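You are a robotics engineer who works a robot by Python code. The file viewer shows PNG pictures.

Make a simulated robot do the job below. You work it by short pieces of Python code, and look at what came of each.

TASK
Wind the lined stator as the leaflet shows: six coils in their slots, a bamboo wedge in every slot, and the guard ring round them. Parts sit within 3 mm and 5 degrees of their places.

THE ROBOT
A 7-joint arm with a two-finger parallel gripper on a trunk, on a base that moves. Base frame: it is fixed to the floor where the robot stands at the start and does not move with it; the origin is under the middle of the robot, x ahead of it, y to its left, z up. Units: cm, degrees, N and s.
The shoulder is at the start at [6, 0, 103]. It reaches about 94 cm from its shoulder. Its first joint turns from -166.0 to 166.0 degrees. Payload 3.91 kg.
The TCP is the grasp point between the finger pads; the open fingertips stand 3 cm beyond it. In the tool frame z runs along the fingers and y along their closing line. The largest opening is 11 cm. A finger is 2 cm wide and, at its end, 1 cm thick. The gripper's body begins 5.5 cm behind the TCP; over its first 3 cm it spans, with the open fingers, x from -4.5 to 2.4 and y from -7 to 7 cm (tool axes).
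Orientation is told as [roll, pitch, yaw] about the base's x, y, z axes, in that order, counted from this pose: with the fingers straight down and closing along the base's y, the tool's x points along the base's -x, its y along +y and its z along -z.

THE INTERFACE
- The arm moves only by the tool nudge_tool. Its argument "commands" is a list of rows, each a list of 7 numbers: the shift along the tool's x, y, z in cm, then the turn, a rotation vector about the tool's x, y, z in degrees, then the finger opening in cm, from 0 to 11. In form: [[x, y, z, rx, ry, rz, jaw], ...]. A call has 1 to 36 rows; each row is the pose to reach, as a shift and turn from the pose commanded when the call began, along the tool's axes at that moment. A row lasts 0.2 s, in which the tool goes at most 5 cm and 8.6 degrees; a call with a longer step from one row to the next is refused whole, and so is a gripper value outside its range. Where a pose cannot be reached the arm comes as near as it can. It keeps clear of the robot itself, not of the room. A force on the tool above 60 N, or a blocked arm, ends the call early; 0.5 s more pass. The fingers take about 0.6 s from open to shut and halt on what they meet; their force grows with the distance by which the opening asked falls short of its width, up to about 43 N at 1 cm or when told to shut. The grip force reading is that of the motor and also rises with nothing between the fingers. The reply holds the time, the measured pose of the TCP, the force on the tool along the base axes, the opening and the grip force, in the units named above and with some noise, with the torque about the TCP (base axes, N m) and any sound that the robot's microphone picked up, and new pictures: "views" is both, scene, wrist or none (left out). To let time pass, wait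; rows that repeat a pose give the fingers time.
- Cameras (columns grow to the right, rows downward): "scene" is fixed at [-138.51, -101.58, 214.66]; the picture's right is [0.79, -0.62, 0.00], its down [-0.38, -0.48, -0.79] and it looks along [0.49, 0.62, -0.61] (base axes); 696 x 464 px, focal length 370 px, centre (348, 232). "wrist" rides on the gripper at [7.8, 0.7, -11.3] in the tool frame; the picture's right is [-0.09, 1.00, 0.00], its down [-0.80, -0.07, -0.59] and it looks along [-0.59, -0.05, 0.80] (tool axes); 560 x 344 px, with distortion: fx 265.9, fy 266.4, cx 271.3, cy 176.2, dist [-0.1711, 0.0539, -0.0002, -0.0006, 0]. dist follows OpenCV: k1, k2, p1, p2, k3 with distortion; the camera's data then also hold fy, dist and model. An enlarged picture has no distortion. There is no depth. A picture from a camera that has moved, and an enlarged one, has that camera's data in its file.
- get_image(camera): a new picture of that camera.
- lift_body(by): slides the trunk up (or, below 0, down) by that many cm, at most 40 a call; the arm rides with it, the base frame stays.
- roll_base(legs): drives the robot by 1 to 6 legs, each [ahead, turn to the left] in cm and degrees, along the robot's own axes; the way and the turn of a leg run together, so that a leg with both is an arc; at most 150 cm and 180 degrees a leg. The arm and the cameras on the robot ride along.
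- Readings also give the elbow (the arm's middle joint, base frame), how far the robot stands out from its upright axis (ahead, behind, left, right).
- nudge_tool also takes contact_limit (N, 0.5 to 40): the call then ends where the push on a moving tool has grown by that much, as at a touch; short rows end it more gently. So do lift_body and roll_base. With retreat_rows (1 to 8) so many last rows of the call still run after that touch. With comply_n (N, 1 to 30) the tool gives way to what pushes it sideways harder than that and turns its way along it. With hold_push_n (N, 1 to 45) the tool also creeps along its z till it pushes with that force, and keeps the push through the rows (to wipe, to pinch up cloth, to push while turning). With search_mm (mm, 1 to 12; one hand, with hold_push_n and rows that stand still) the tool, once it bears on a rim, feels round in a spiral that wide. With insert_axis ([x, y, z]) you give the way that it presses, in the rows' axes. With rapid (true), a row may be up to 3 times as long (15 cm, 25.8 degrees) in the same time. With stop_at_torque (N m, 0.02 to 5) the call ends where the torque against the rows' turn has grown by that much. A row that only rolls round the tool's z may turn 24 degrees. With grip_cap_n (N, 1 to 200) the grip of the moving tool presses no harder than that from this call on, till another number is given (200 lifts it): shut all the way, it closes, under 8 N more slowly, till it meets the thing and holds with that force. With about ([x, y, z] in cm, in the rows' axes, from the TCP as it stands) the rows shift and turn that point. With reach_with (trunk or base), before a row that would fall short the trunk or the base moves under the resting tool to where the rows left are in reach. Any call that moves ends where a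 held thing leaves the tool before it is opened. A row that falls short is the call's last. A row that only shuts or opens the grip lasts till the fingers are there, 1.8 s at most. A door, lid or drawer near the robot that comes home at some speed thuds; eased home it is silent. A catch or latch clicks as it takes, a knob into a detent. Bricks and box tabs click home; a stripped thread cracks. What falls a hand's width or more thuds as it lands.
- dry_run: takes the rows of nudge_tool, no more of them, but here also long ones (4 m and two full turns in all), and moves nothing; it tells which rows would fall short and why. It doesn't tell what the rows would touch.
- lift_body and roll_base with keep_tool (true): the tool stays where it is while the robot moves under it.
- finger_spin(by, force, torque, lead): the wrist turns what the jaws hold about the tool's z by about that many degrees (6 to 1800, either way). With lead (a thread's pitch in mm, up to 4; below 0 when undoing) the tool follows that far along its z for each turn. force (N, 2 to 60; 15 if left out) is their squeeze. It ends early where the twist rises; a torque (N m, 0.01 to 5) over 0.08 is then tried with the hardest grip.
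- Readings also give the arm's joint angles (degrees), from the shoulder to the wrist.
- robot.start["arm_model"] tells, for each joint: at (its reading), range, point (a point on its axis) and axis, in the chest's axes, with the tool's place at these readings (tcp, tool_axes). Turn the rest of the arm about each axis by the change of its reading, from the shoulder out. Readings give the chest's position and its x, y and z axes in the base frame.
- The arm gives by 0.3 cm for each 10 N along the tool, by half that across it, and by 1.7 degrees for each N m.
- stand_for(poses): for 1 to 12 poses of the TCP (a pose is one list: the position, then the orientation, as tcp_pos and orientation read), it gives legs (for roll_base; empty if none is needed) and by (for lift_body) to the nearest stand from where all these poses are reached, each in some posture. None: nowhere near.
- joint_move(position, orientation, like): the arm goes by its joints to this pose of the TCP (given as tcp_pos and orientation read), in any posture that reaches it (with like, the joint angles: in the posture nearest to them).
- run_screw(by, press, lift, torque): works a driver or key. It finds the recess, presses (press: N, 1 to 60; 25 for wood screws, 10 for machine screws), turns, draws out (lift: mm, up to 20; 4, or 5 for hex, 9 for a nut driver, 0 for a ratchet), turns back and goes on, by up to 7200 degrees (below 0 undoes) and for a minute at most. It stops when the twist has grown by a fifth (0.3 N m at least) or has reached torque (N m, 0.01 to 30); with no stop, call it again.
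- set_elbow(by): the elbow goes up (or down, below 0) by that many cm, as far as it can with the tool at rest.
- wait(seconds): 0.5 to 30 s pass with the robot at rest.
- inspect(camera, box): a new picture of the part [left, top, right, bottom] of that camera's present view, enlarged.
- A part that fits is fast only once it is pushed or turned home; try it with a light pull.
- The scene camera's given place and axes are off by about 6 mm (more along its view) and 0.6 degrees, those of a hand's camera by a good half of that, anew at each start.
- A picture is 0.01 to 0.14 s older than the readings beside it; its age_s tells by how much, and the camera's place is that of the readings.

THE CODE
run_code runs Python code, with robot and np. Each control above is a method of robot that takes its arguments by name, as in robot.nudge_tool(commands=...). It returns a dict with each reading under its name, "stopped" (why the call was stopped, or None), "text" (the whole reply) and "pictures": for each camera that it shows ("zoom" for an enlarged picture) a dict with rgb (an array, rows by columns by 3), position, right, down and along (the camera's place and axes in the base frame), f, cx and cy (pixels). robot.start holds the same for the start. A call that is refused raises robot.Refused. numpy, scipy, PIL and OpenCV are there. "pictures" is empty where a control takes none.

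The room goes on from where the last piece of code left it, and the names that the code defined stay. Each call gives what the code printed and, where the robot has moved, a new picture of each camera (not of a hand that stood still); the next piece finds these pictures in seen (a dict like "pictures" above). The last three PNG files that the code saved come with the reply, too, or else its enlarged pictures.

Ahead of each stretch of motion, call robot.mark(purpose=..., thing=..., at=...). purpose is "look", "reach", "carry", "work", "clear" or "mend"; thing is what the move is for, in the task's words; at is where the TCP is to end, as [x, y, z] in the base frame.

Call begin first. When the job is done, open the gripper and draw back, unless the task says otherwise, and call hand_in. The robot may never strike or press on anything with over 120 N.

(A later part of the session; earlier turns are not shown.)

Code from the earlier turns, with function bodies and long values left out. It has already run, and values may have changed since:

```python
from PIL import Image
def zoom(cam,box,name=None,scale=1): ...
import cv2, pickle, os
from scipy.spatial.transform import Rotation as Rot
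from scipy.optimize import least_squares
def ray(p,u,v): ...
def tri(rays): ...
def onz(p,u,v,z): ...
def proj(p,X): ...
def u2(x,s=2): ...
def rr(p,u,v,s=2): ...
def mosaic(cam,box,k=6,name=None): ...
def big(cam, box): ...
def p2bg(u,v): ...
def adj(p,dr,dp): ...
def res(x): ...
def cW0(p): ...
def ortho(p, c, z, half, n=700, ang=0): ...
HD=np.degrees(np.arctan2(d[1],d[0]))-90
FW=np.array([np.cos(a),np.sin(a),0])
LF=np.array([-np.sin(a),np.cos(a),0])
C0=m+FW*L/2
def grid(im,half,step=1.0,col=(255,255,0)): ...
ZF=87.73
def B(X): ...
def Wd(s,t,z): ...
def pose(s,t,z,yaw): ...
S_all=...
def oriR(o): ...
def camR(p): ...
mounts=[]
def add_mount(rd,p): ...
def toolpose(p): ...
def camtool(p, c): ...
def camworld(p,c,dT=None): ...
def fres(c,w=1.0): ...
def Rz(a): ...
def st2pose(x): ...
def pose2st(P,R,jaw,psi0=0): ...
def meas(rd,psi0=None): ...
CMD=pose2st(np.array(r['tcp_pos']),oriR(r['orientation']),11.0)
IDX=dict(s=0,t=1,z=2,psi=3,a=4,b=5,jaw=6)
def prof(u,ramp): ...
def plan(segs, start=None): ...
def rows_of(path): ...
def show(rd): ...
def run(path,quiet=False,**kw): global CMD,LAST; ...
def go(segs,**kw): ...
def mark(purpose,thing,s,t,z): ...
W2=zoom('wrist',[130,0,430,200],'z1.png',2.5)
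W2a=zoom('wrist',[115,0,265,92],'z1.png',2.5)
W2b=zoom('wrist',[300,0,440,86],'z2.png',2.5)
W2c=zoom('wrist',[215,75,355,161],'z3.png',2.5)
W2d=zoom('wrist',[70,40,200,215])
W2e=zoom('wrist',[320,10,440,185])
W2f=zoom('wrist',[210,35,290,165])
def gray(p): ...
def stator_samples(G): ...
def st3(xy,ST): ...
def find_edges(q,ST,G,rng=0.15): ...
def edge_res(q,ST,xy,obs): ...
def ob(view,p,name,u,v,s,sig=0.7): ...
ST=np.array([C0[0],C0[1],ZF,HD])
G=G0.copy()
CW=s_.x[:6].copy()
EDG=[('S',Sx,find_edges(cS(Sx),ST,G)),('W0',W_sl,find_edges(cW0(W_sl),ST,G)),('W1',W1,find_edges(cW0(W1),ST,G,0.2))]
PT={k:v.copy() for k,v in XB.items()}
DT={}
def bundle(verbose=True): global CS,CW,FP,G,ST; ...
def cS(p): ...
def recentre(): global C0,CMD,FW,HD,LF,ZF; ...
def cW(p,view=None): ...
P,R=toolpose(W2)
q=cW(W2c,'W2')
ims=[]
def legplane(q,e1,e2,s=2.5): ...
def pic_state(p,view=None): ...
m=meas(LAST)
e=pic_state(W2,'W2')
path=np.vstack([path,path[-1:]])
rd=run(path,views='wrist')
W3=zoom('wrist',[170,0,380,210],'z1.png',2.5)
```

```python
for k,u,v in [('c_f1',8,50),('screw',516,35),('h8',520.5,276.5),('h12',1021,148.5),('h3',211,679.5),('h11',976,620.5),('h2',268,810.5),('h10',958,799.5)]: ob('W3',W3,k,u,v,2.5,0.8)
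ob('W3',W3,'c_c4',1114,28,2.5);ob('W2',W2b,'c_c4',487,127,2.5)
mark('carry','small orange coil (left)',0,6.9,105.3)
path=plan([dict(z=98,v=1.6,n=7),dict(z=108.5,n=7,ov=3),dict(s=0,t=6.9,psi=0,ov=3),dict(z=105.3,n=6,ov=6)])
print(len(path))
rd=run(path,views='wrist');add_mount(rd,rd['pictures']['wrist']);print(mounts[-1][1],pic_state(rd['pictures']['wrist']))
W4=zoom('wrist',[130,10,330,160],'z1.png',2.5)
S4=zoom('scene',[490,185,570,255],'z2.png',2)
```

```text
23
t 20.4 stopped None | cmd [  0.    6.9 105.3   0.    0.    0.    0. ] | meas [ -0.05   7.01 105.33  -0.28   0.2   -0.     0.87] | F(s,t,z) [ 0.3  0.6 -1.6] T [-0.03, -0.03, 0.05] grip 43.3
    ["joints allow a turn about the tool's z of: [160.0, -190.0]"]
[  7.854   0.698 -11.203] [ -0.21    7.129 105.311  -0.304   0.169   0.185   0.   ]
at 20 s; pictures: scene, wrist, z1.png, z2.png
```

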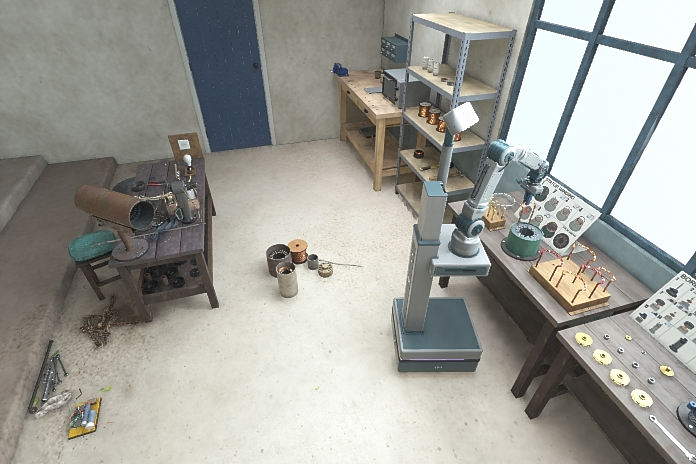

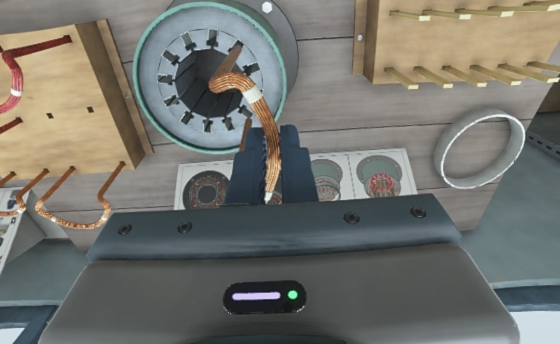

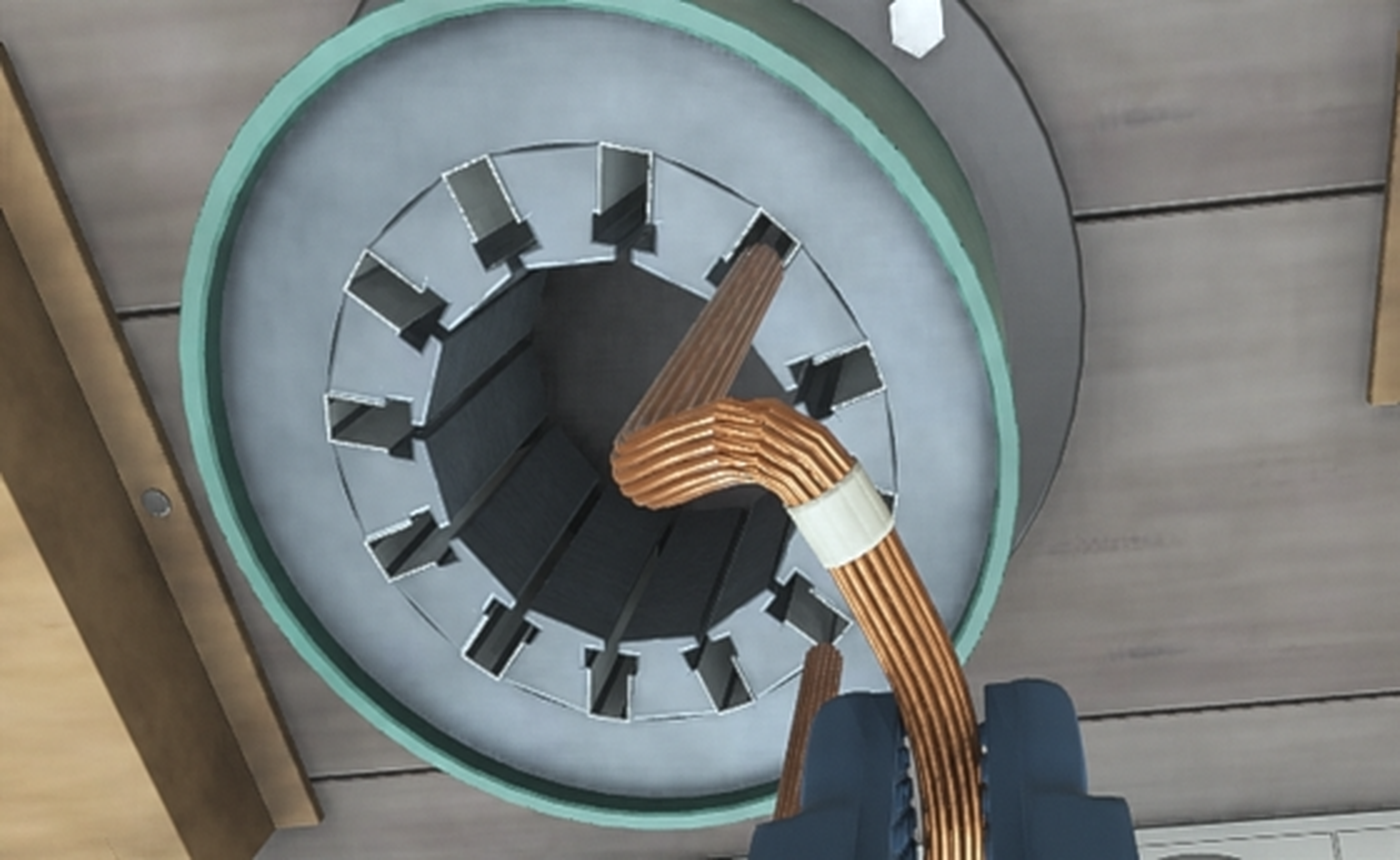

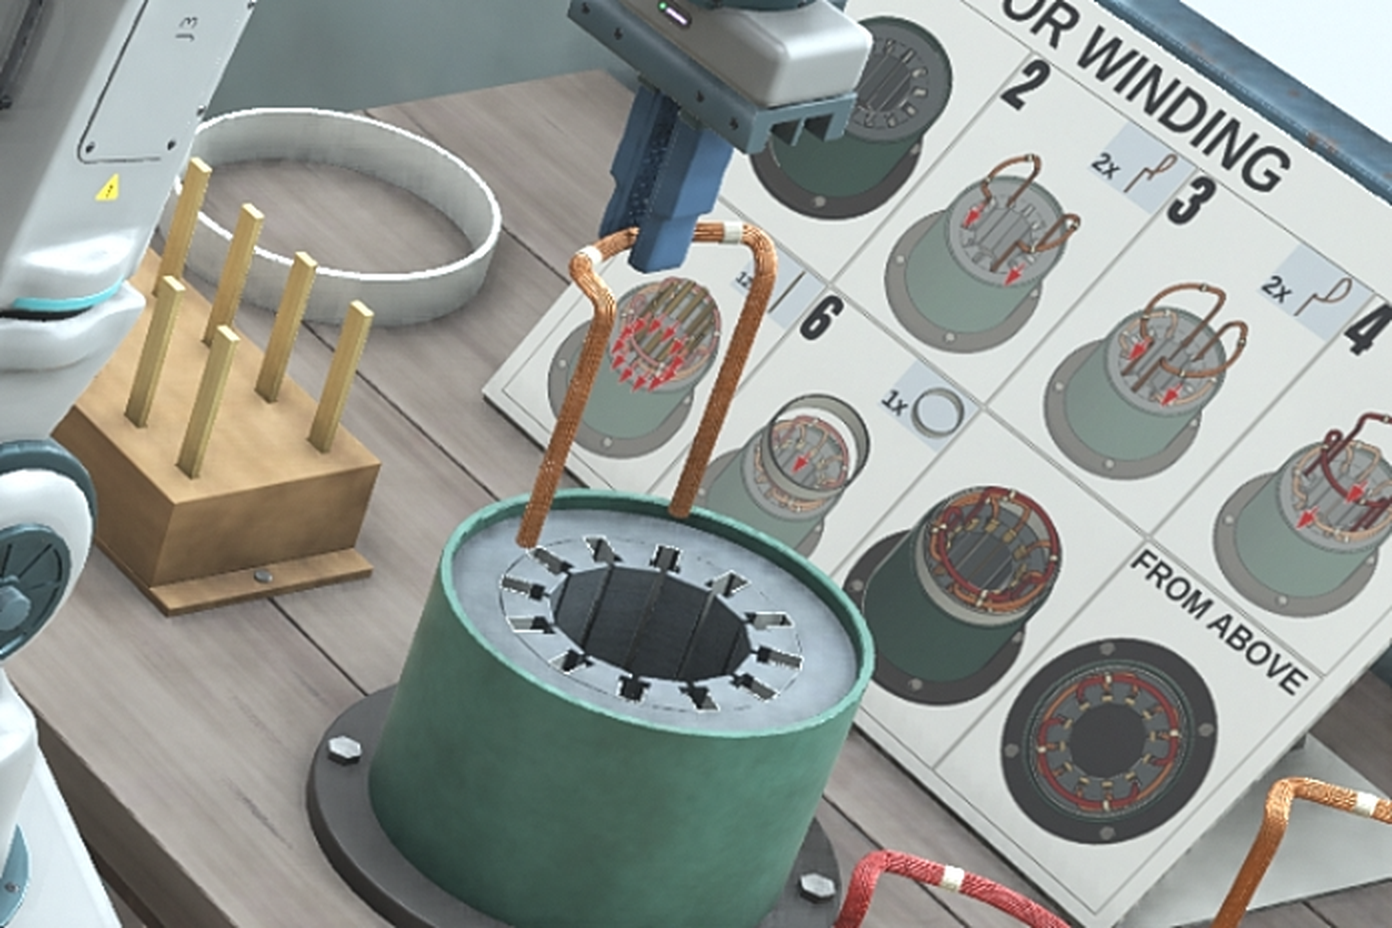

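```python
def fitview(pics,name=None,rng=0.25,verbose=True,prior=(0.08,0.08,0.08,0.08,0.08,0.06)):
    d=np.zeros(6);xy=stator_samples(G)[2]
    for rg in(rng,0.1):
        E=[(p,find_edges(camworld(p,CW,d),ST,G,rg)) for p in pics];E=[e for e in E if len(e[1])>3]
        def f(d):
            r=[d/np.array(prior)]
            for p,o in E:
                e=edge_res(camworld(p,CW,d),ST,xy,o)/(max(1,p['f']/1000));r.append(np.sign(e)*np.sqrt(np.log1p(e*e*4)/4))
            return np.concatenate(r)
        so=least_squares(f,d,method='lm');d=so.x
    if verbose: print('fitview',d,'n',[len(e[1]) for e in E],'rms',np.sqrt(np.mean(so.fun[6:]**2)).round(2))
    if name: DT[name]=d
    return d,E
W4a=zoom('wrist',[195,25,275,74]);W4b=zoom('wrist',[205,90,285,139]);W4c=zoom('wrist',[155,25,265,140])
d4,E4=fitview([W4c],'W4');EDG.append(('W4',W4c,E4[0][1]))
print(pic_state(W4c,'W4'))
Image.fromarray(np.vstack([cv2.resize(W4a['rgb'],None,fx=2,fy=2,interpolation=cv2.INTER_CUBIC),cv2.resize(W4b['rgb'],None,fx=2,fy=2,interpolation=cv2.INTER_CUBIC)])).save('z1.png')
S4a=zoom('scene',[508,215,550,243],'z2.png',2)
W4w=zoom('wrist',[350,0,560,200],'z3.png',2.5)
W4r=zoom('wrist',[425,95,535,200]);W4x=zoom('wrist',[360,0,470,100]);W4y=zoom('wrist',[450,0,560,100]);W4k=zoom('wrist',[0,10,170,230])
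```

```text
fitview [-0.033 -0.036 -0.043  0.098 -0.052  0.047] n [285] rms 0.35
[ -0.1     7.115 105.359  -0.347   0.187   0.139   0.   ]
at 20 s; pictures: z1.png, z2.png, z3.png
```

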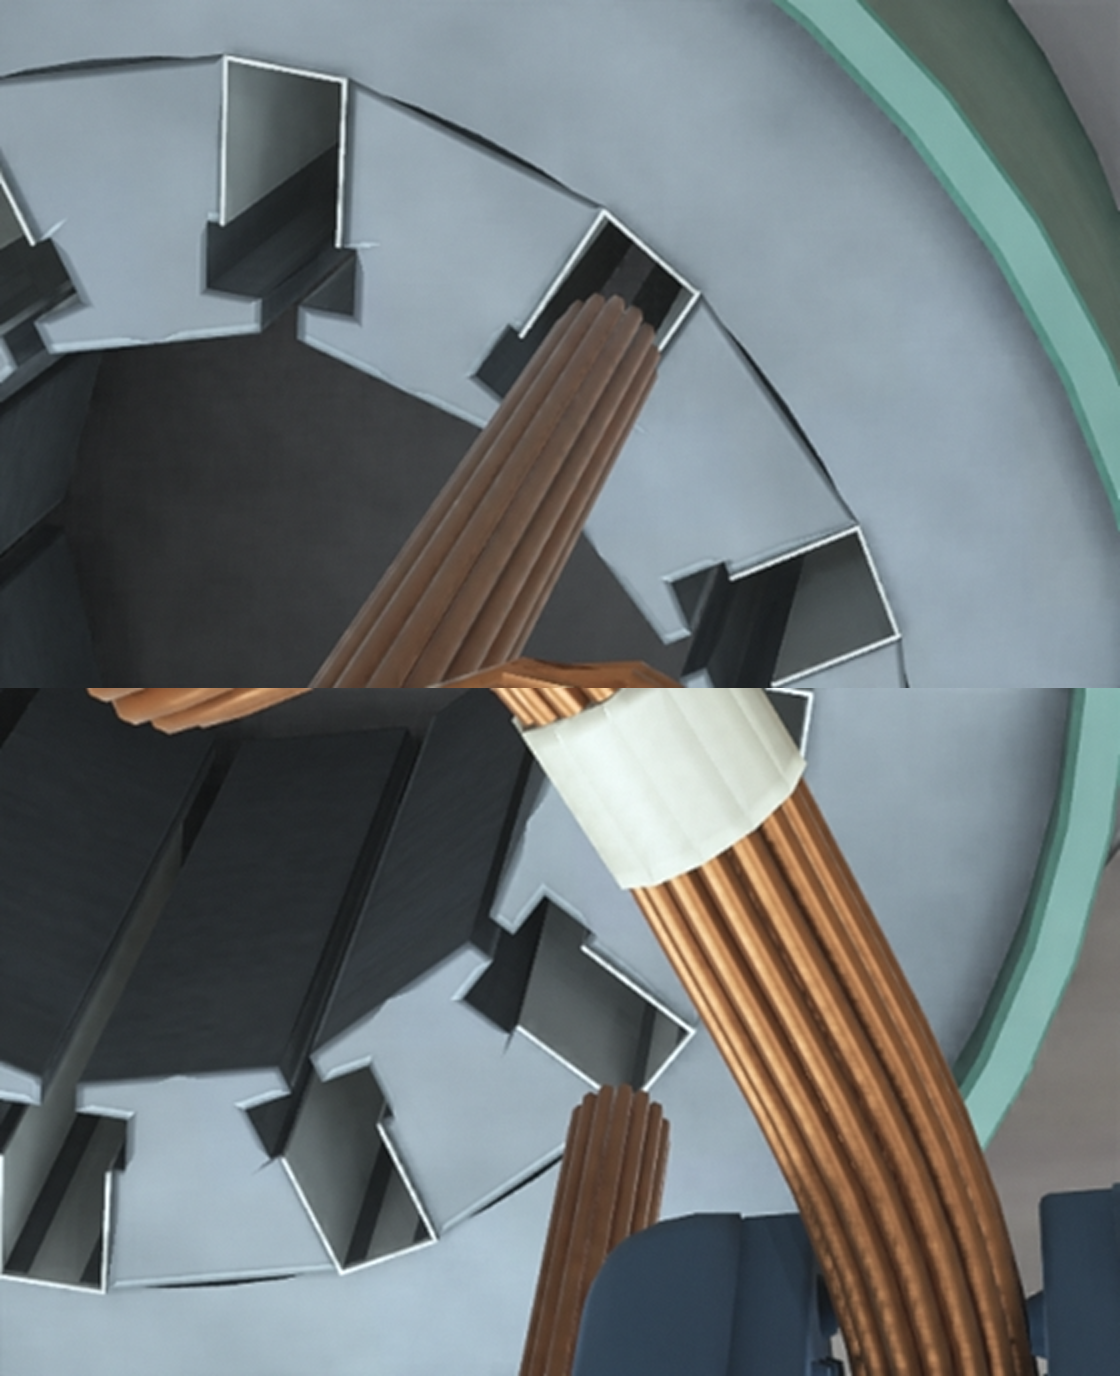

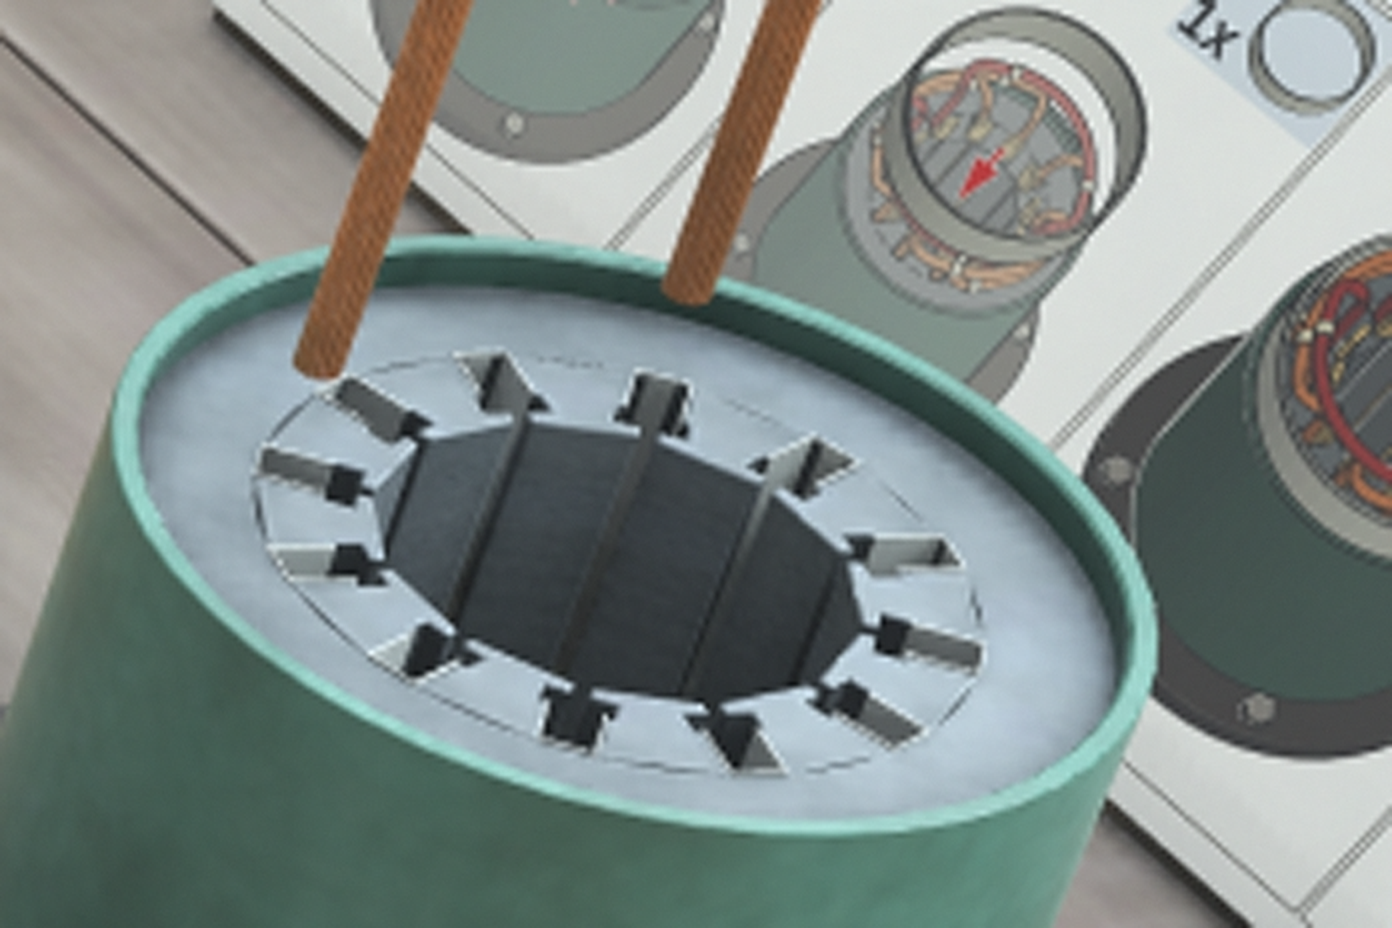

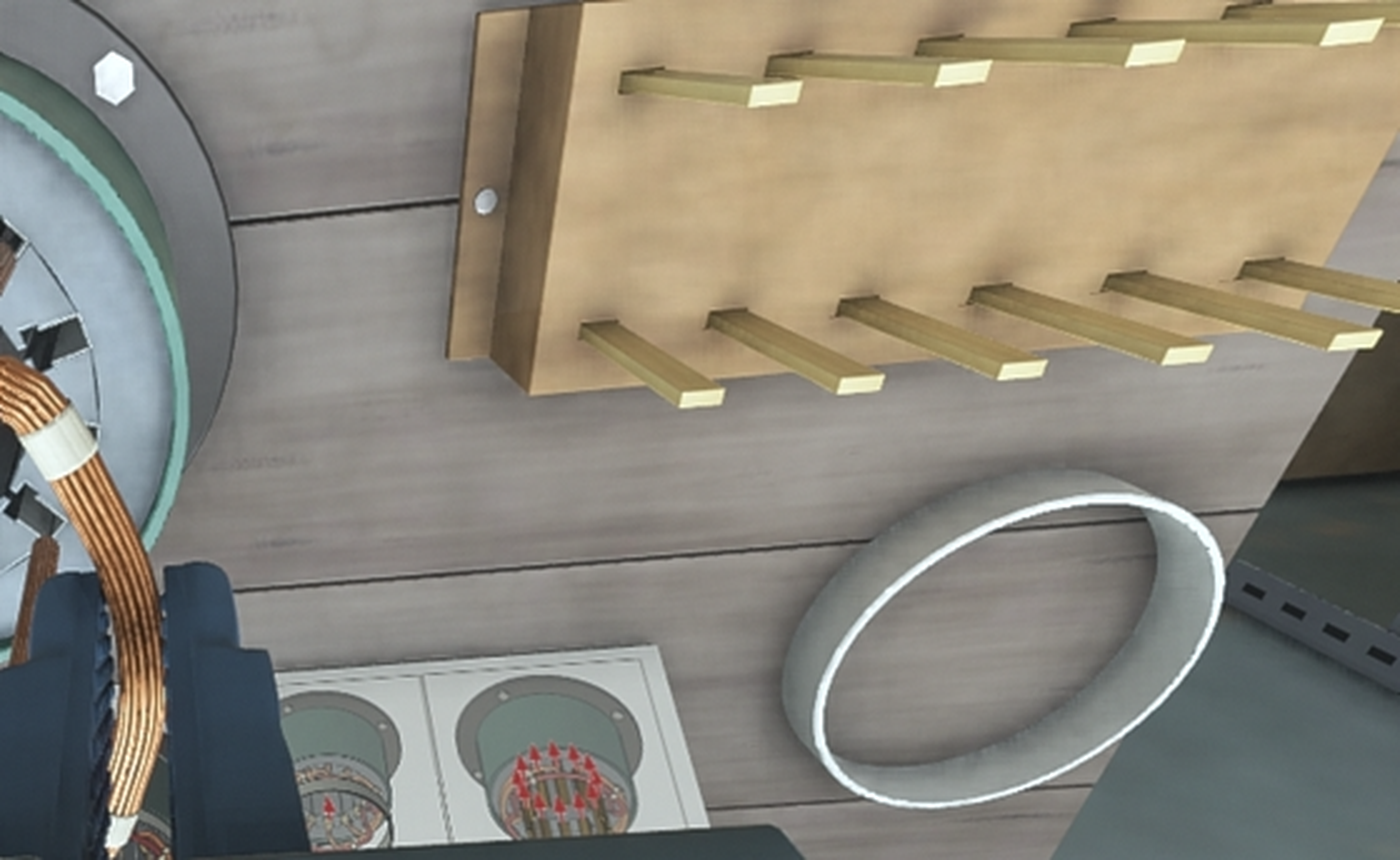

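```python
qa,qb,qs=cW(W4a,'W4'),cW(W4b,'W4'),cS(S4a)
Tn,e1=tri([rr(qa,603,352),rr(qs,319,362)]);Tf,e2=tri([rr(qb,620,442),rr(qs,688,289)])
print(B(Tn),e1,B(Tf),e2,np.linalg.norm(Tn-Tf))
def draw(p,q,polys,s=2,col=(0,255,0)):
    im=cv2.resize(p['rgb'],None,fx=s,fy=s,interpolation=cv2.INTER_CUBIC)
    for X in polys:
        uv=(proj(q,X)+0.5)*s-0.5;cv2.polylines(im,[np.round(uv*16).astype(np.int32)],False,col,1,cv2.LINE_AA,4)
    return im
def circ(c,r,n=40):
    a=np.linspace(0,2*np.pi,n);return np.array(c)+r*np.c_[np.cos(a),np.sin(a),0*a]
def tube(q,A,Bp,r):
    n=np.cross(Bp-A,A-q['position']);n/=np.linalg.norm(n);return [np.array([A+r*n,Bp+r*n]),np.array([A-r*n,Bp-r*n])]
def slotpolys():
    out=[]
    for k in range(12):
        th=np.radians(15+30*k);er=np.array([np.cos(th),np.sin(th)]);et=np.array([-er[1],er[0]])
        pts=[(4.26,-.6),(4.75,-.6),(4.75,-.47),(5.92,-.47),(5.92,.47),(4.75,.47),(4.75,.6),(4.26,.6),(4.26,-.6)]
        out.append(st3(np.array([a*er+b*et for a,b in pts]),ST))
    return out
up=np.array([0,0,10.])
def legs(q,tips,r=0.36,up=up): return [x for T in tips for x in [circ(T,r)]+tube(q,T,T+up,r)]
Image.fromarray(np.vstack([draw(W4a,qa,legs(qa,[Tn])),draw(W4b,qb,legs(qb,[Tf]))])).save('z1.png')
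S4b=zoom('scene',[496,195,571,245]);qs2=cS(S4b)
Image.fromarray(draw(S4b,qs2,legs(qs2,[Tn,Tf])+slotpolys())).save('z2.png')
Image.fromarray(draw(W4,cW(W4,'W4'),legs(qa,[Tn,Tf]),2.5)).save('z3.png')
```

```text
[-3.852  4.005 90.266] [np.float64(0.01677521678971903), np.float64(0.016775216789720777)] [ 3.822  4.074 90.182] [np.float64(0.03563877909760921), np.float64(0.03563877909761982)] 7.675156565849146
at 20 s; pictures: z1.png, z2.png, z3.png
```

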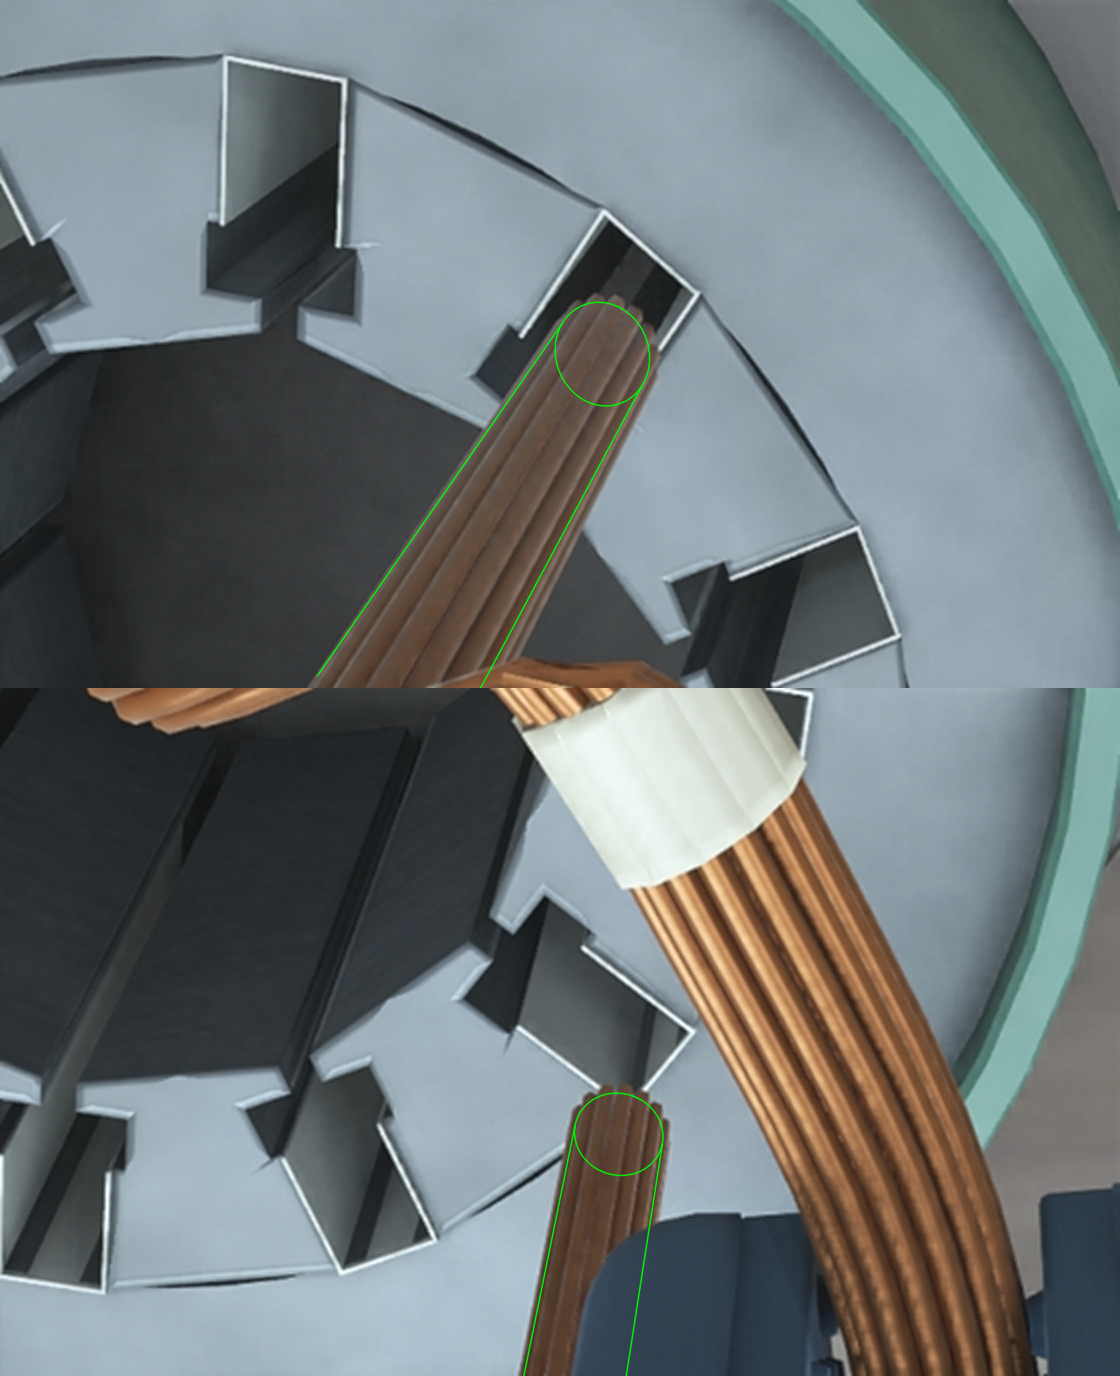

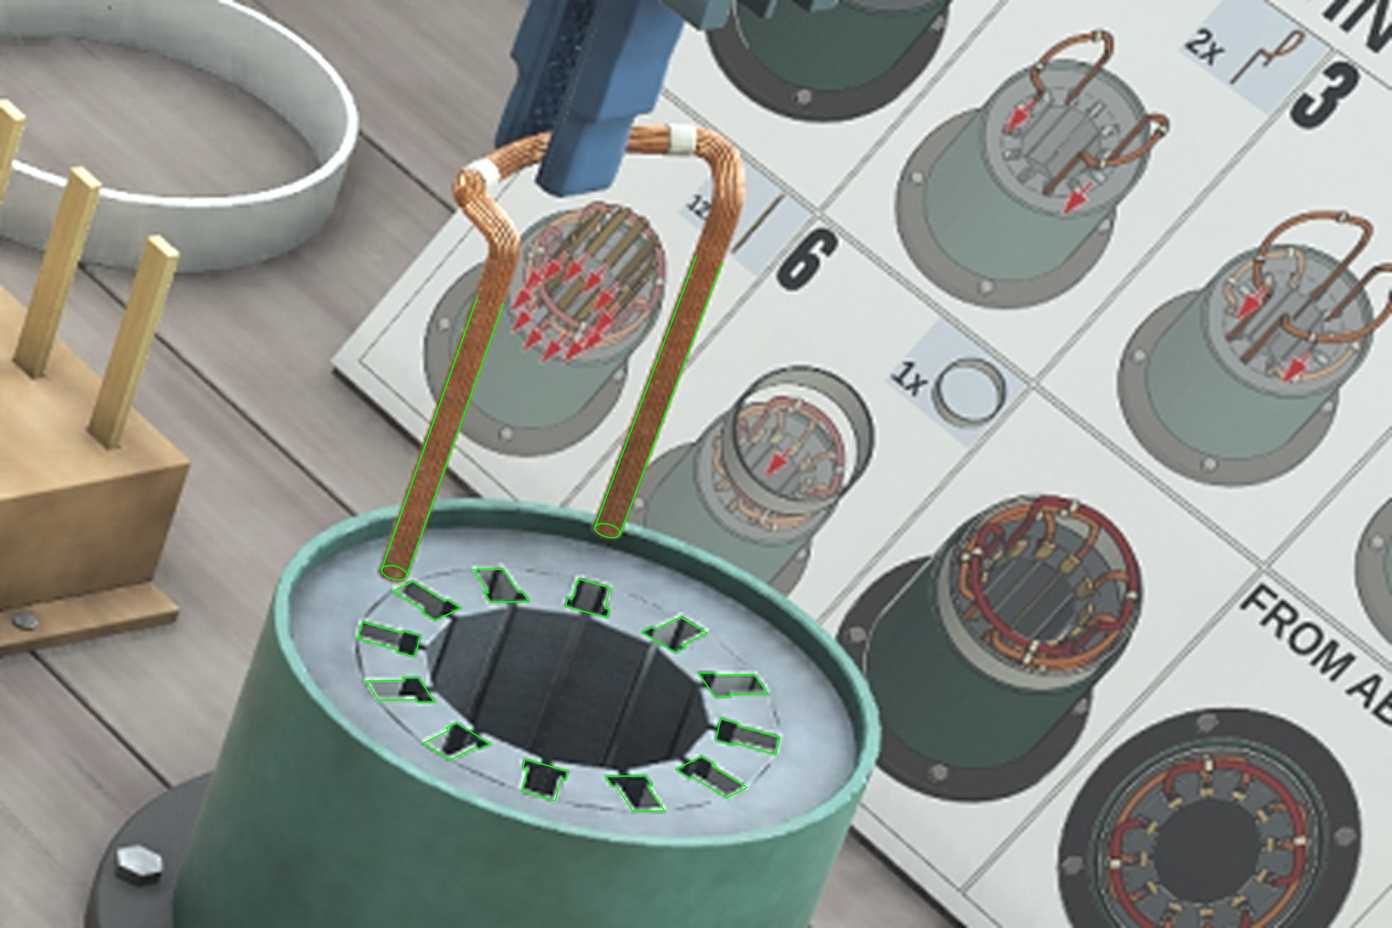

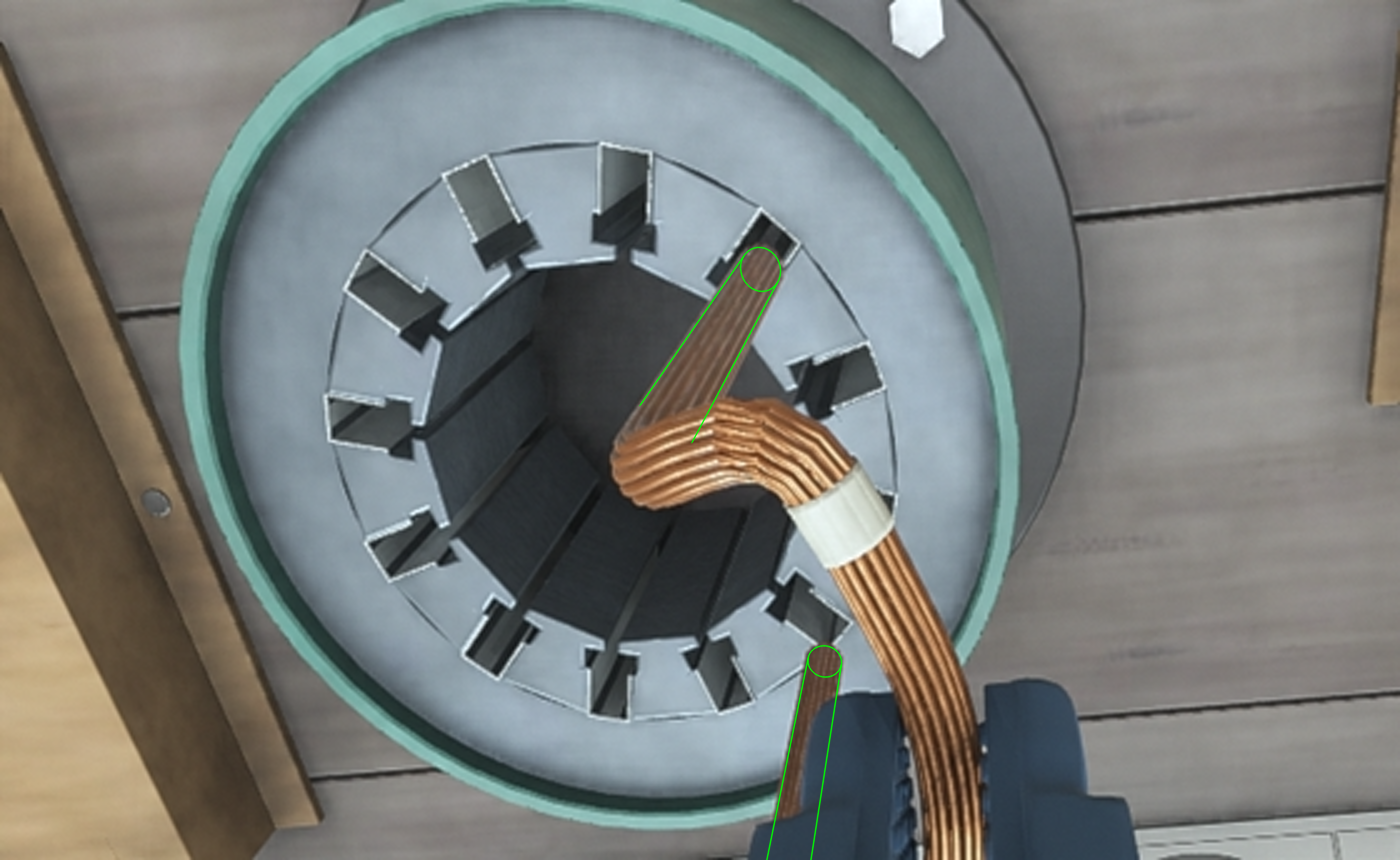

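```python
def vpose(p,d):
    P,R=toolpose(p);return P+d[3:],Rot.from_rotvec(np.radians(d[:3])).as_matrix()@R
P,R=vpose(W4a,DT['W4']);zt=(Tn[2]+Tf[2])/2
Tn=onz(qa,u2(603),u2(352),zt+0.02);Tf=onz(qb,u2(620),u2(442),zt-0.02)
HELD=np.array([R.T@(Tn-P),R.T@(Tf-P)]);print(HELD)
def slot(ang,r=5.42): return Wd(r*np.cos(np.radians(ang)),r*np.sin(np.radians(ang)),ZF)
def align(P,R,held,targets,h):
    # tool state that puts the held tips h over the targets (yaw and shift only)
    T=P+held@R.T;d=T[1]-T[0];e=targets[1]-targets[0]
    dpsi=(np.degrees(np.arctan2(e[1],e[0])-np.arctan2(d[1],d[0]))+180)%360-180
    R2=Rz(dpsi)@R;P2=np.mean(targets,0)+[0,0,h]-(held@R2.T).mean(0)
    return pose2st(P2,R2,CMD[6],CMD[3])-pose2st(P,R,CMD[6],CMD[3])
def look_st(box,name=None,rng=0.2):
    p=zoom('wrist',box);d,E=fitview([p],name,rng);P,R=vpose(p,d)
    print('tool',pose2st(P,R,CMD[6],CMD[3]),'tips',[B(x) for x in P+HELD@R.T]);return p,d,P,R
def rel(d,n=None,**kw):
    g={k:CMD[i]+d[i] for k,i in IDX.items() if i<6}
    if n: g['n']=n
    g.update(kw);return g
TG=np.array([slot(135),slot(45)])
d=align(P,R,HELD,TG,0.45);print(d)
mark('carry','small orange coil (left)',0,6.9,92.5)
rd=go([rel(d,4)])
p,d5,P,R=look_st([145,20,275,145],'W5');W5=p
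print(align(P,R,HELD,TG,0.45))
p=zoom('wrist',[195,25,275,74]);p2=zoom('wrist',[205,90,285,139]);q=camworld(p,CW,d5);q2=camworld(p2,CW,d5);T=P+HELD@R.T
Image.fromarray(np.vstack([draw(p,q,[circ(T[0],.4)]+slotpolys()),draw(p2,q2,[circ(T[1],.4)]+slotpolys())])).save('z1.png')
```

```text
[[ 3.707 -3.076 15.134]
 [-3.933 -2.947 15.155]]
[ 0.075 -0.221 -1.76  -0.626  0.     0.     0.   ]
t 21.6 stopped None | cmd [  0.08   6.68 103.54  -0.63   0.     0.     0.  ] | meas [ -0.05   6.85 103.5   -0.88   0.2   -0.4    0.87] | F(s,t,z) [ 0.3 -0.7 -1. ] T [0.05, -0.02, -0.01] grip 42.7
    ["joints allow a turn about the tool's z of: [160.0, -190.0]"]
fitview [ 0.025 -0.018 -0.025  0.056  0.054 -0.031] n [279] rms 0.35
tool [ -0.108   6.871 103.586  -0.875   0.393  -0.361   0.   ] tips [array([-3.767,  3.746, 88.451]), array([ 3.874,  3.76 , 88.477])]
[-0.048  0.08   0.001 -0.099  0.     0.     0.   ]
at 22 s; pictures: scene, wrist, z1.png
```

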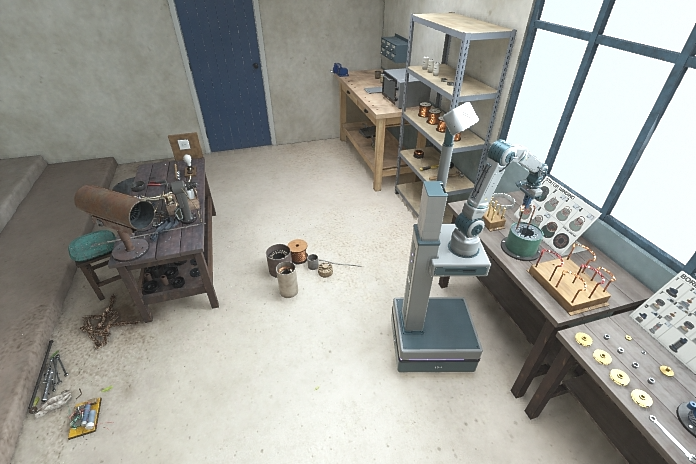

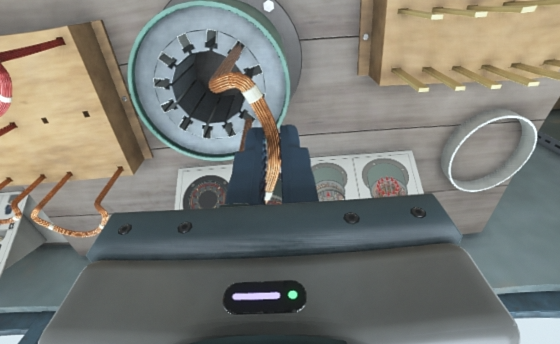

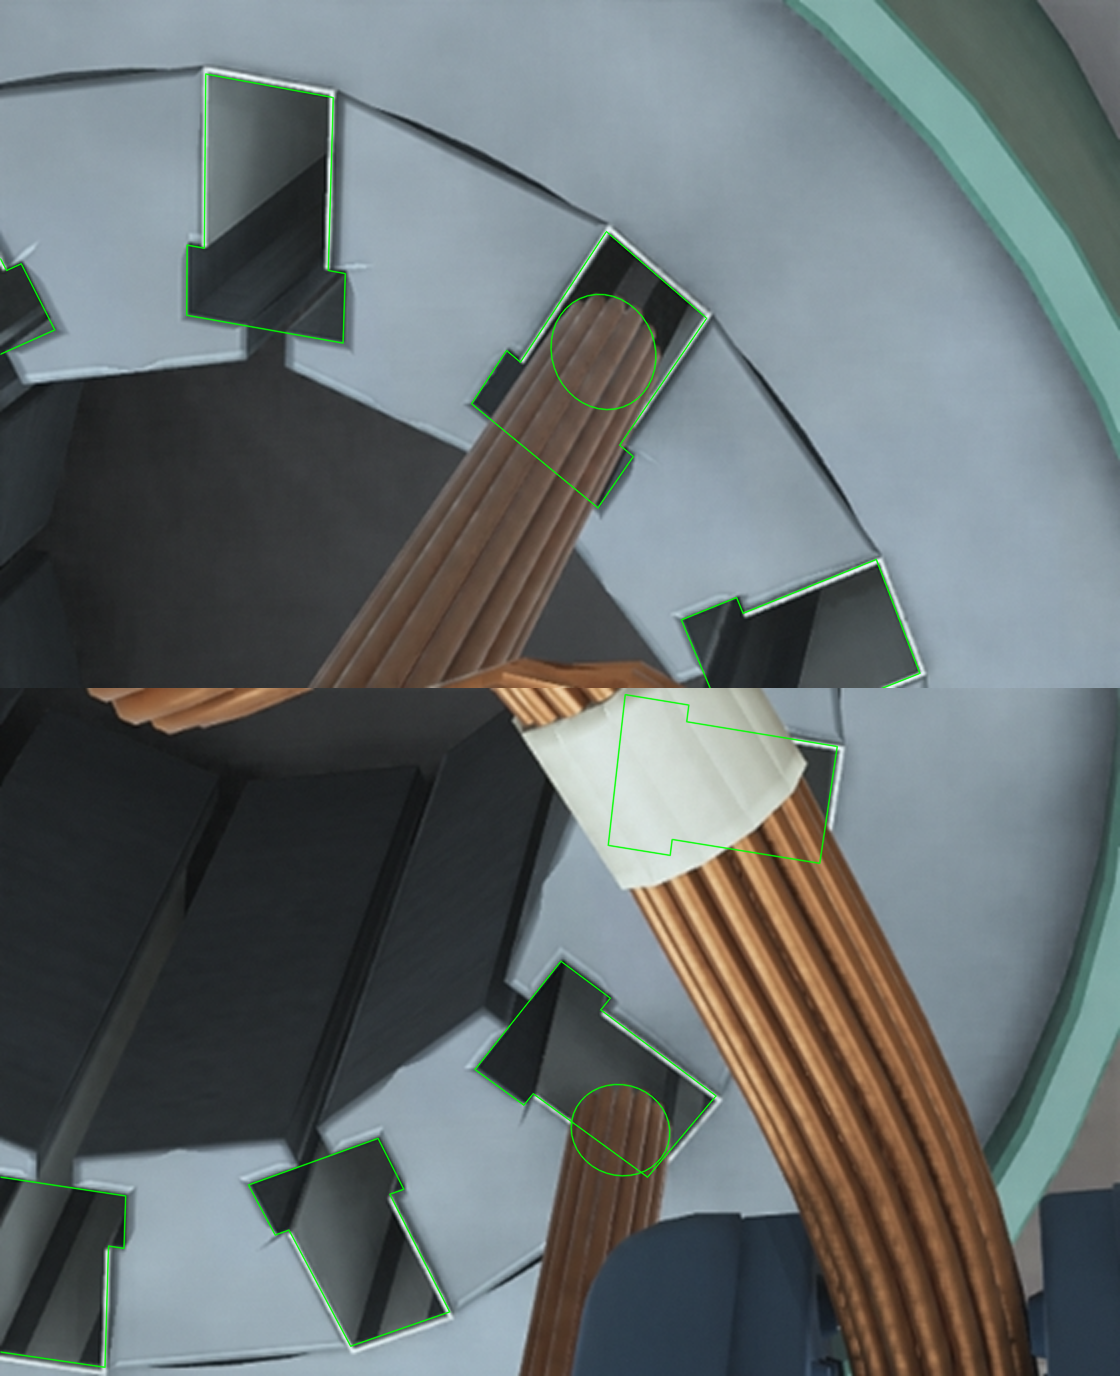

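```python
d=align(P,R,HELD,TG,0.3)
mark('carry','small orange coil (left)',0,6.9,92.5)
path=plan([rel(d,2),dict(z=CMD[2]-1.6,n=6)])
rd=run(path,contact_limit=4)
p,d6,P,R=look_st([145,20,275,145],'W6')
print(align(P,R,HELD,TG,-1.15))
p=zoom('wrist',[195,25,275,74]);p2=zoom('wrist',[205,90,285,139]);q=camworld(p,CW,d6);q2=camworld(p2,CW,d6);T=P+HELD@R.T
Image.fromarray(np.vstack([draw(p,q,[circ(T[0],.4)]),draw(p2,q2,[circ(T[1],.4)])])).save('z1.png')
```

```text
t 23.4 stopped None | cmd [  0.03   6.76 101.94  -0.72   0.     0.     0.  ] | meas [  0.01   6.83 101.85  -0.78   0.3   -0.3    0.87] | F(s,t,z) [ 0.4 -0.5 -0.8] T [0.01, 0.0, 0.01] grip 42.9
    ["joints allow a turn about the tool's z of: [160.0, -190.0]"]
fitview [ 0.002 -0.031  0.01   0.094  0.046  0.016] n [269] rms 0.35
tool [ -0.099   6.964 101.886  -0.85    0.332  -0.261   0.   ] tips [array([-3.783,  3.854, 86.753]), array([ 3.858,  3.871, 86.766])]
[-0.031 -0.03   0.104 -0.124  0.     0.     0.   ]
at 23 s; pictures: scene, wrist, z1.png
```

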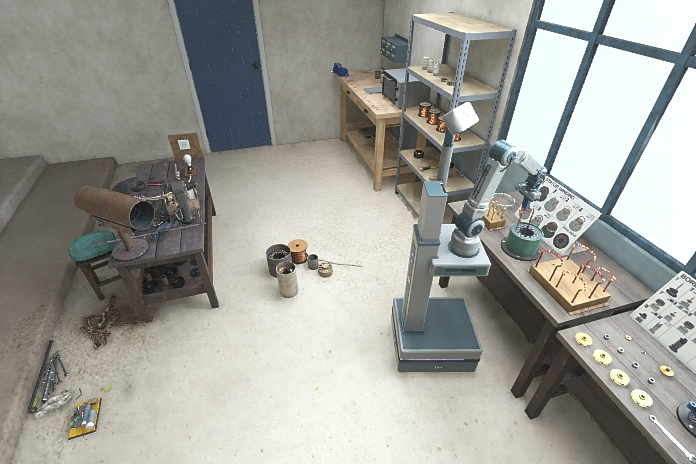

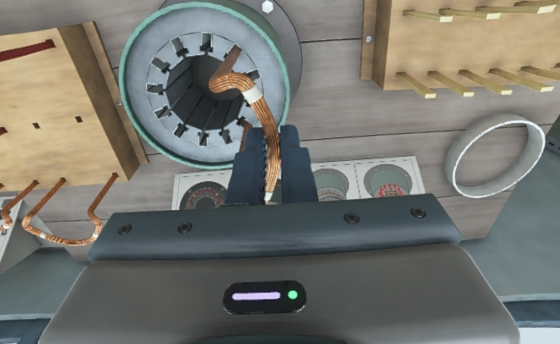

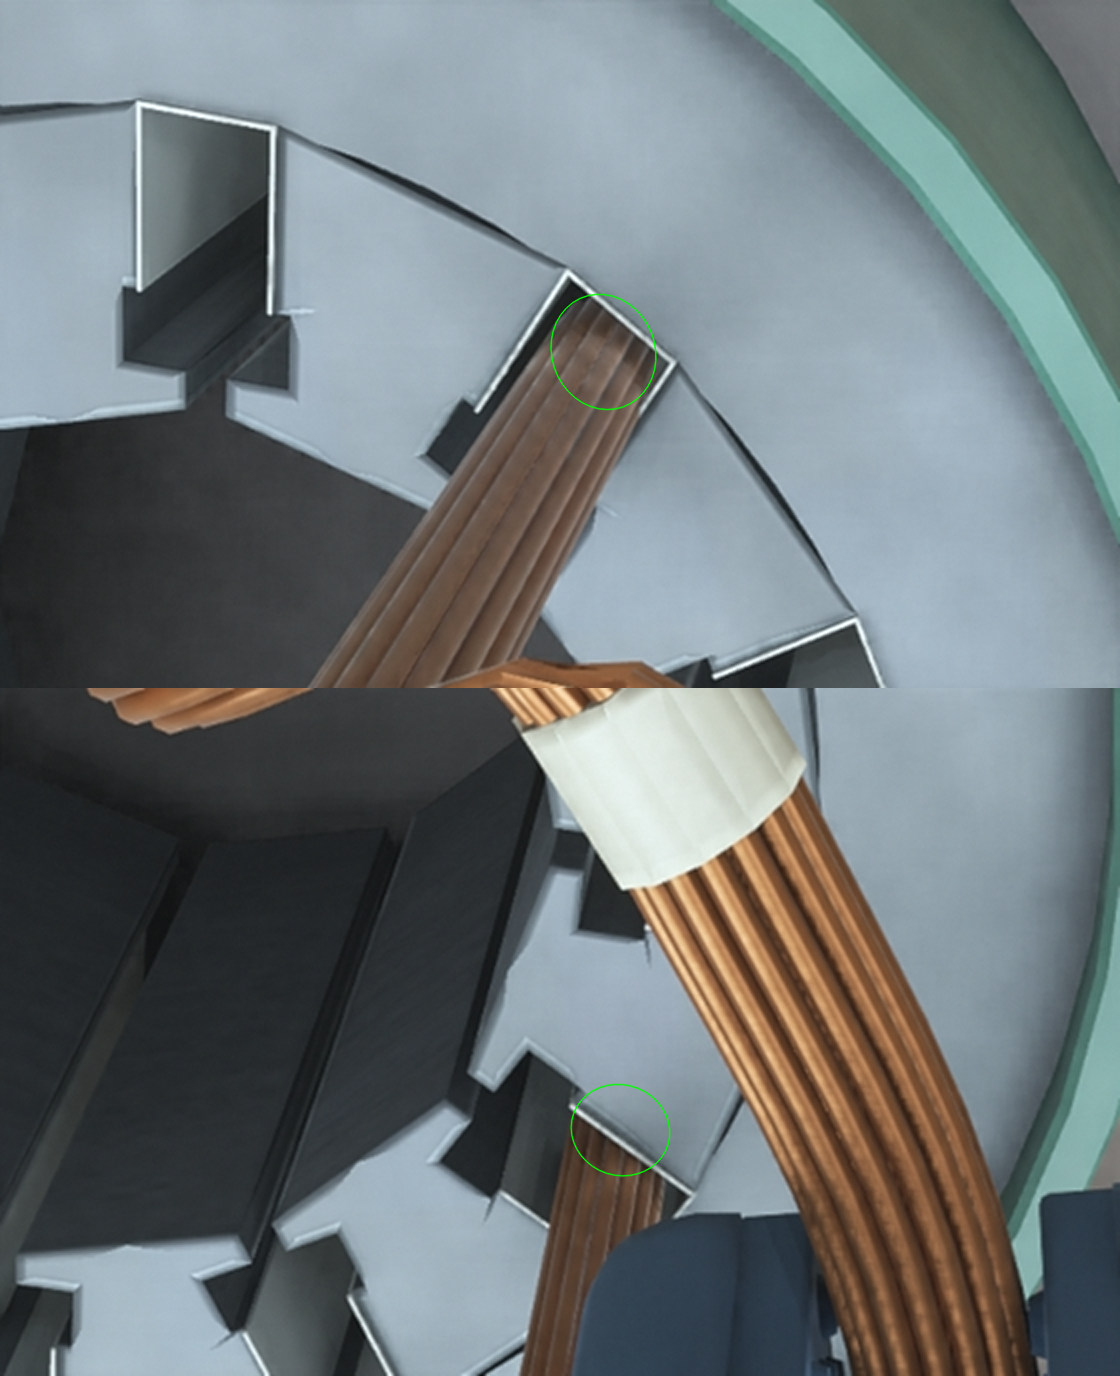

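```python
path=plan([rel([-0.02,-0.12,0,-0.12,-0.3,0.25],8),dict(z=92.15,n=22,ov=8)])
rd=run(path,contact_limit=5)
p,d7,P,R=look_st([100,50,280,200],'W7')
Image.fromarray(draw(p,camworld(p,CW,d7),slotpolys(),2.5)).save('z1.png')
S7=zoom('scene',[503,212,557,248],'z2.png',2)
```

```text
t 28.6 stopped stopped in row 22: the force on the tool changed by as much as was asked; the commanded pose now lies on the row's line, as far along as the tool got | cmd [-0.13  6.69 92.19 -0.78 -0.3  -0.2   0.  ] | meas [-0.13  6.69 92.19 -0.78 -0.3  -0.2   0.87] | F(s,t,z) [-0.2 -0.5  1.2] T [-0.03, -0.05, -0.01] grip 42.9
    ["joints allow a turn about the tool's z of: [220.0, -240.0]", "stopped in row 22: the force on the tool changed by as much as was asked; the commanded pose now lies on the row's line, as far along as the tool got"]
fitview [ 0.006  0.001 -0.004  0.077 -0.034 -0.063] n [271] rms 0.42
tool [-0.14   6.794 92.239 -0.852 -0.286 -0.073  0.   ] tips [array([-3.872,  3.848, 77.085]), array([ 3.769,  3.865, 77.075])]
at 29 s; pictures: scene, wrist, z1.png, z2.png
```

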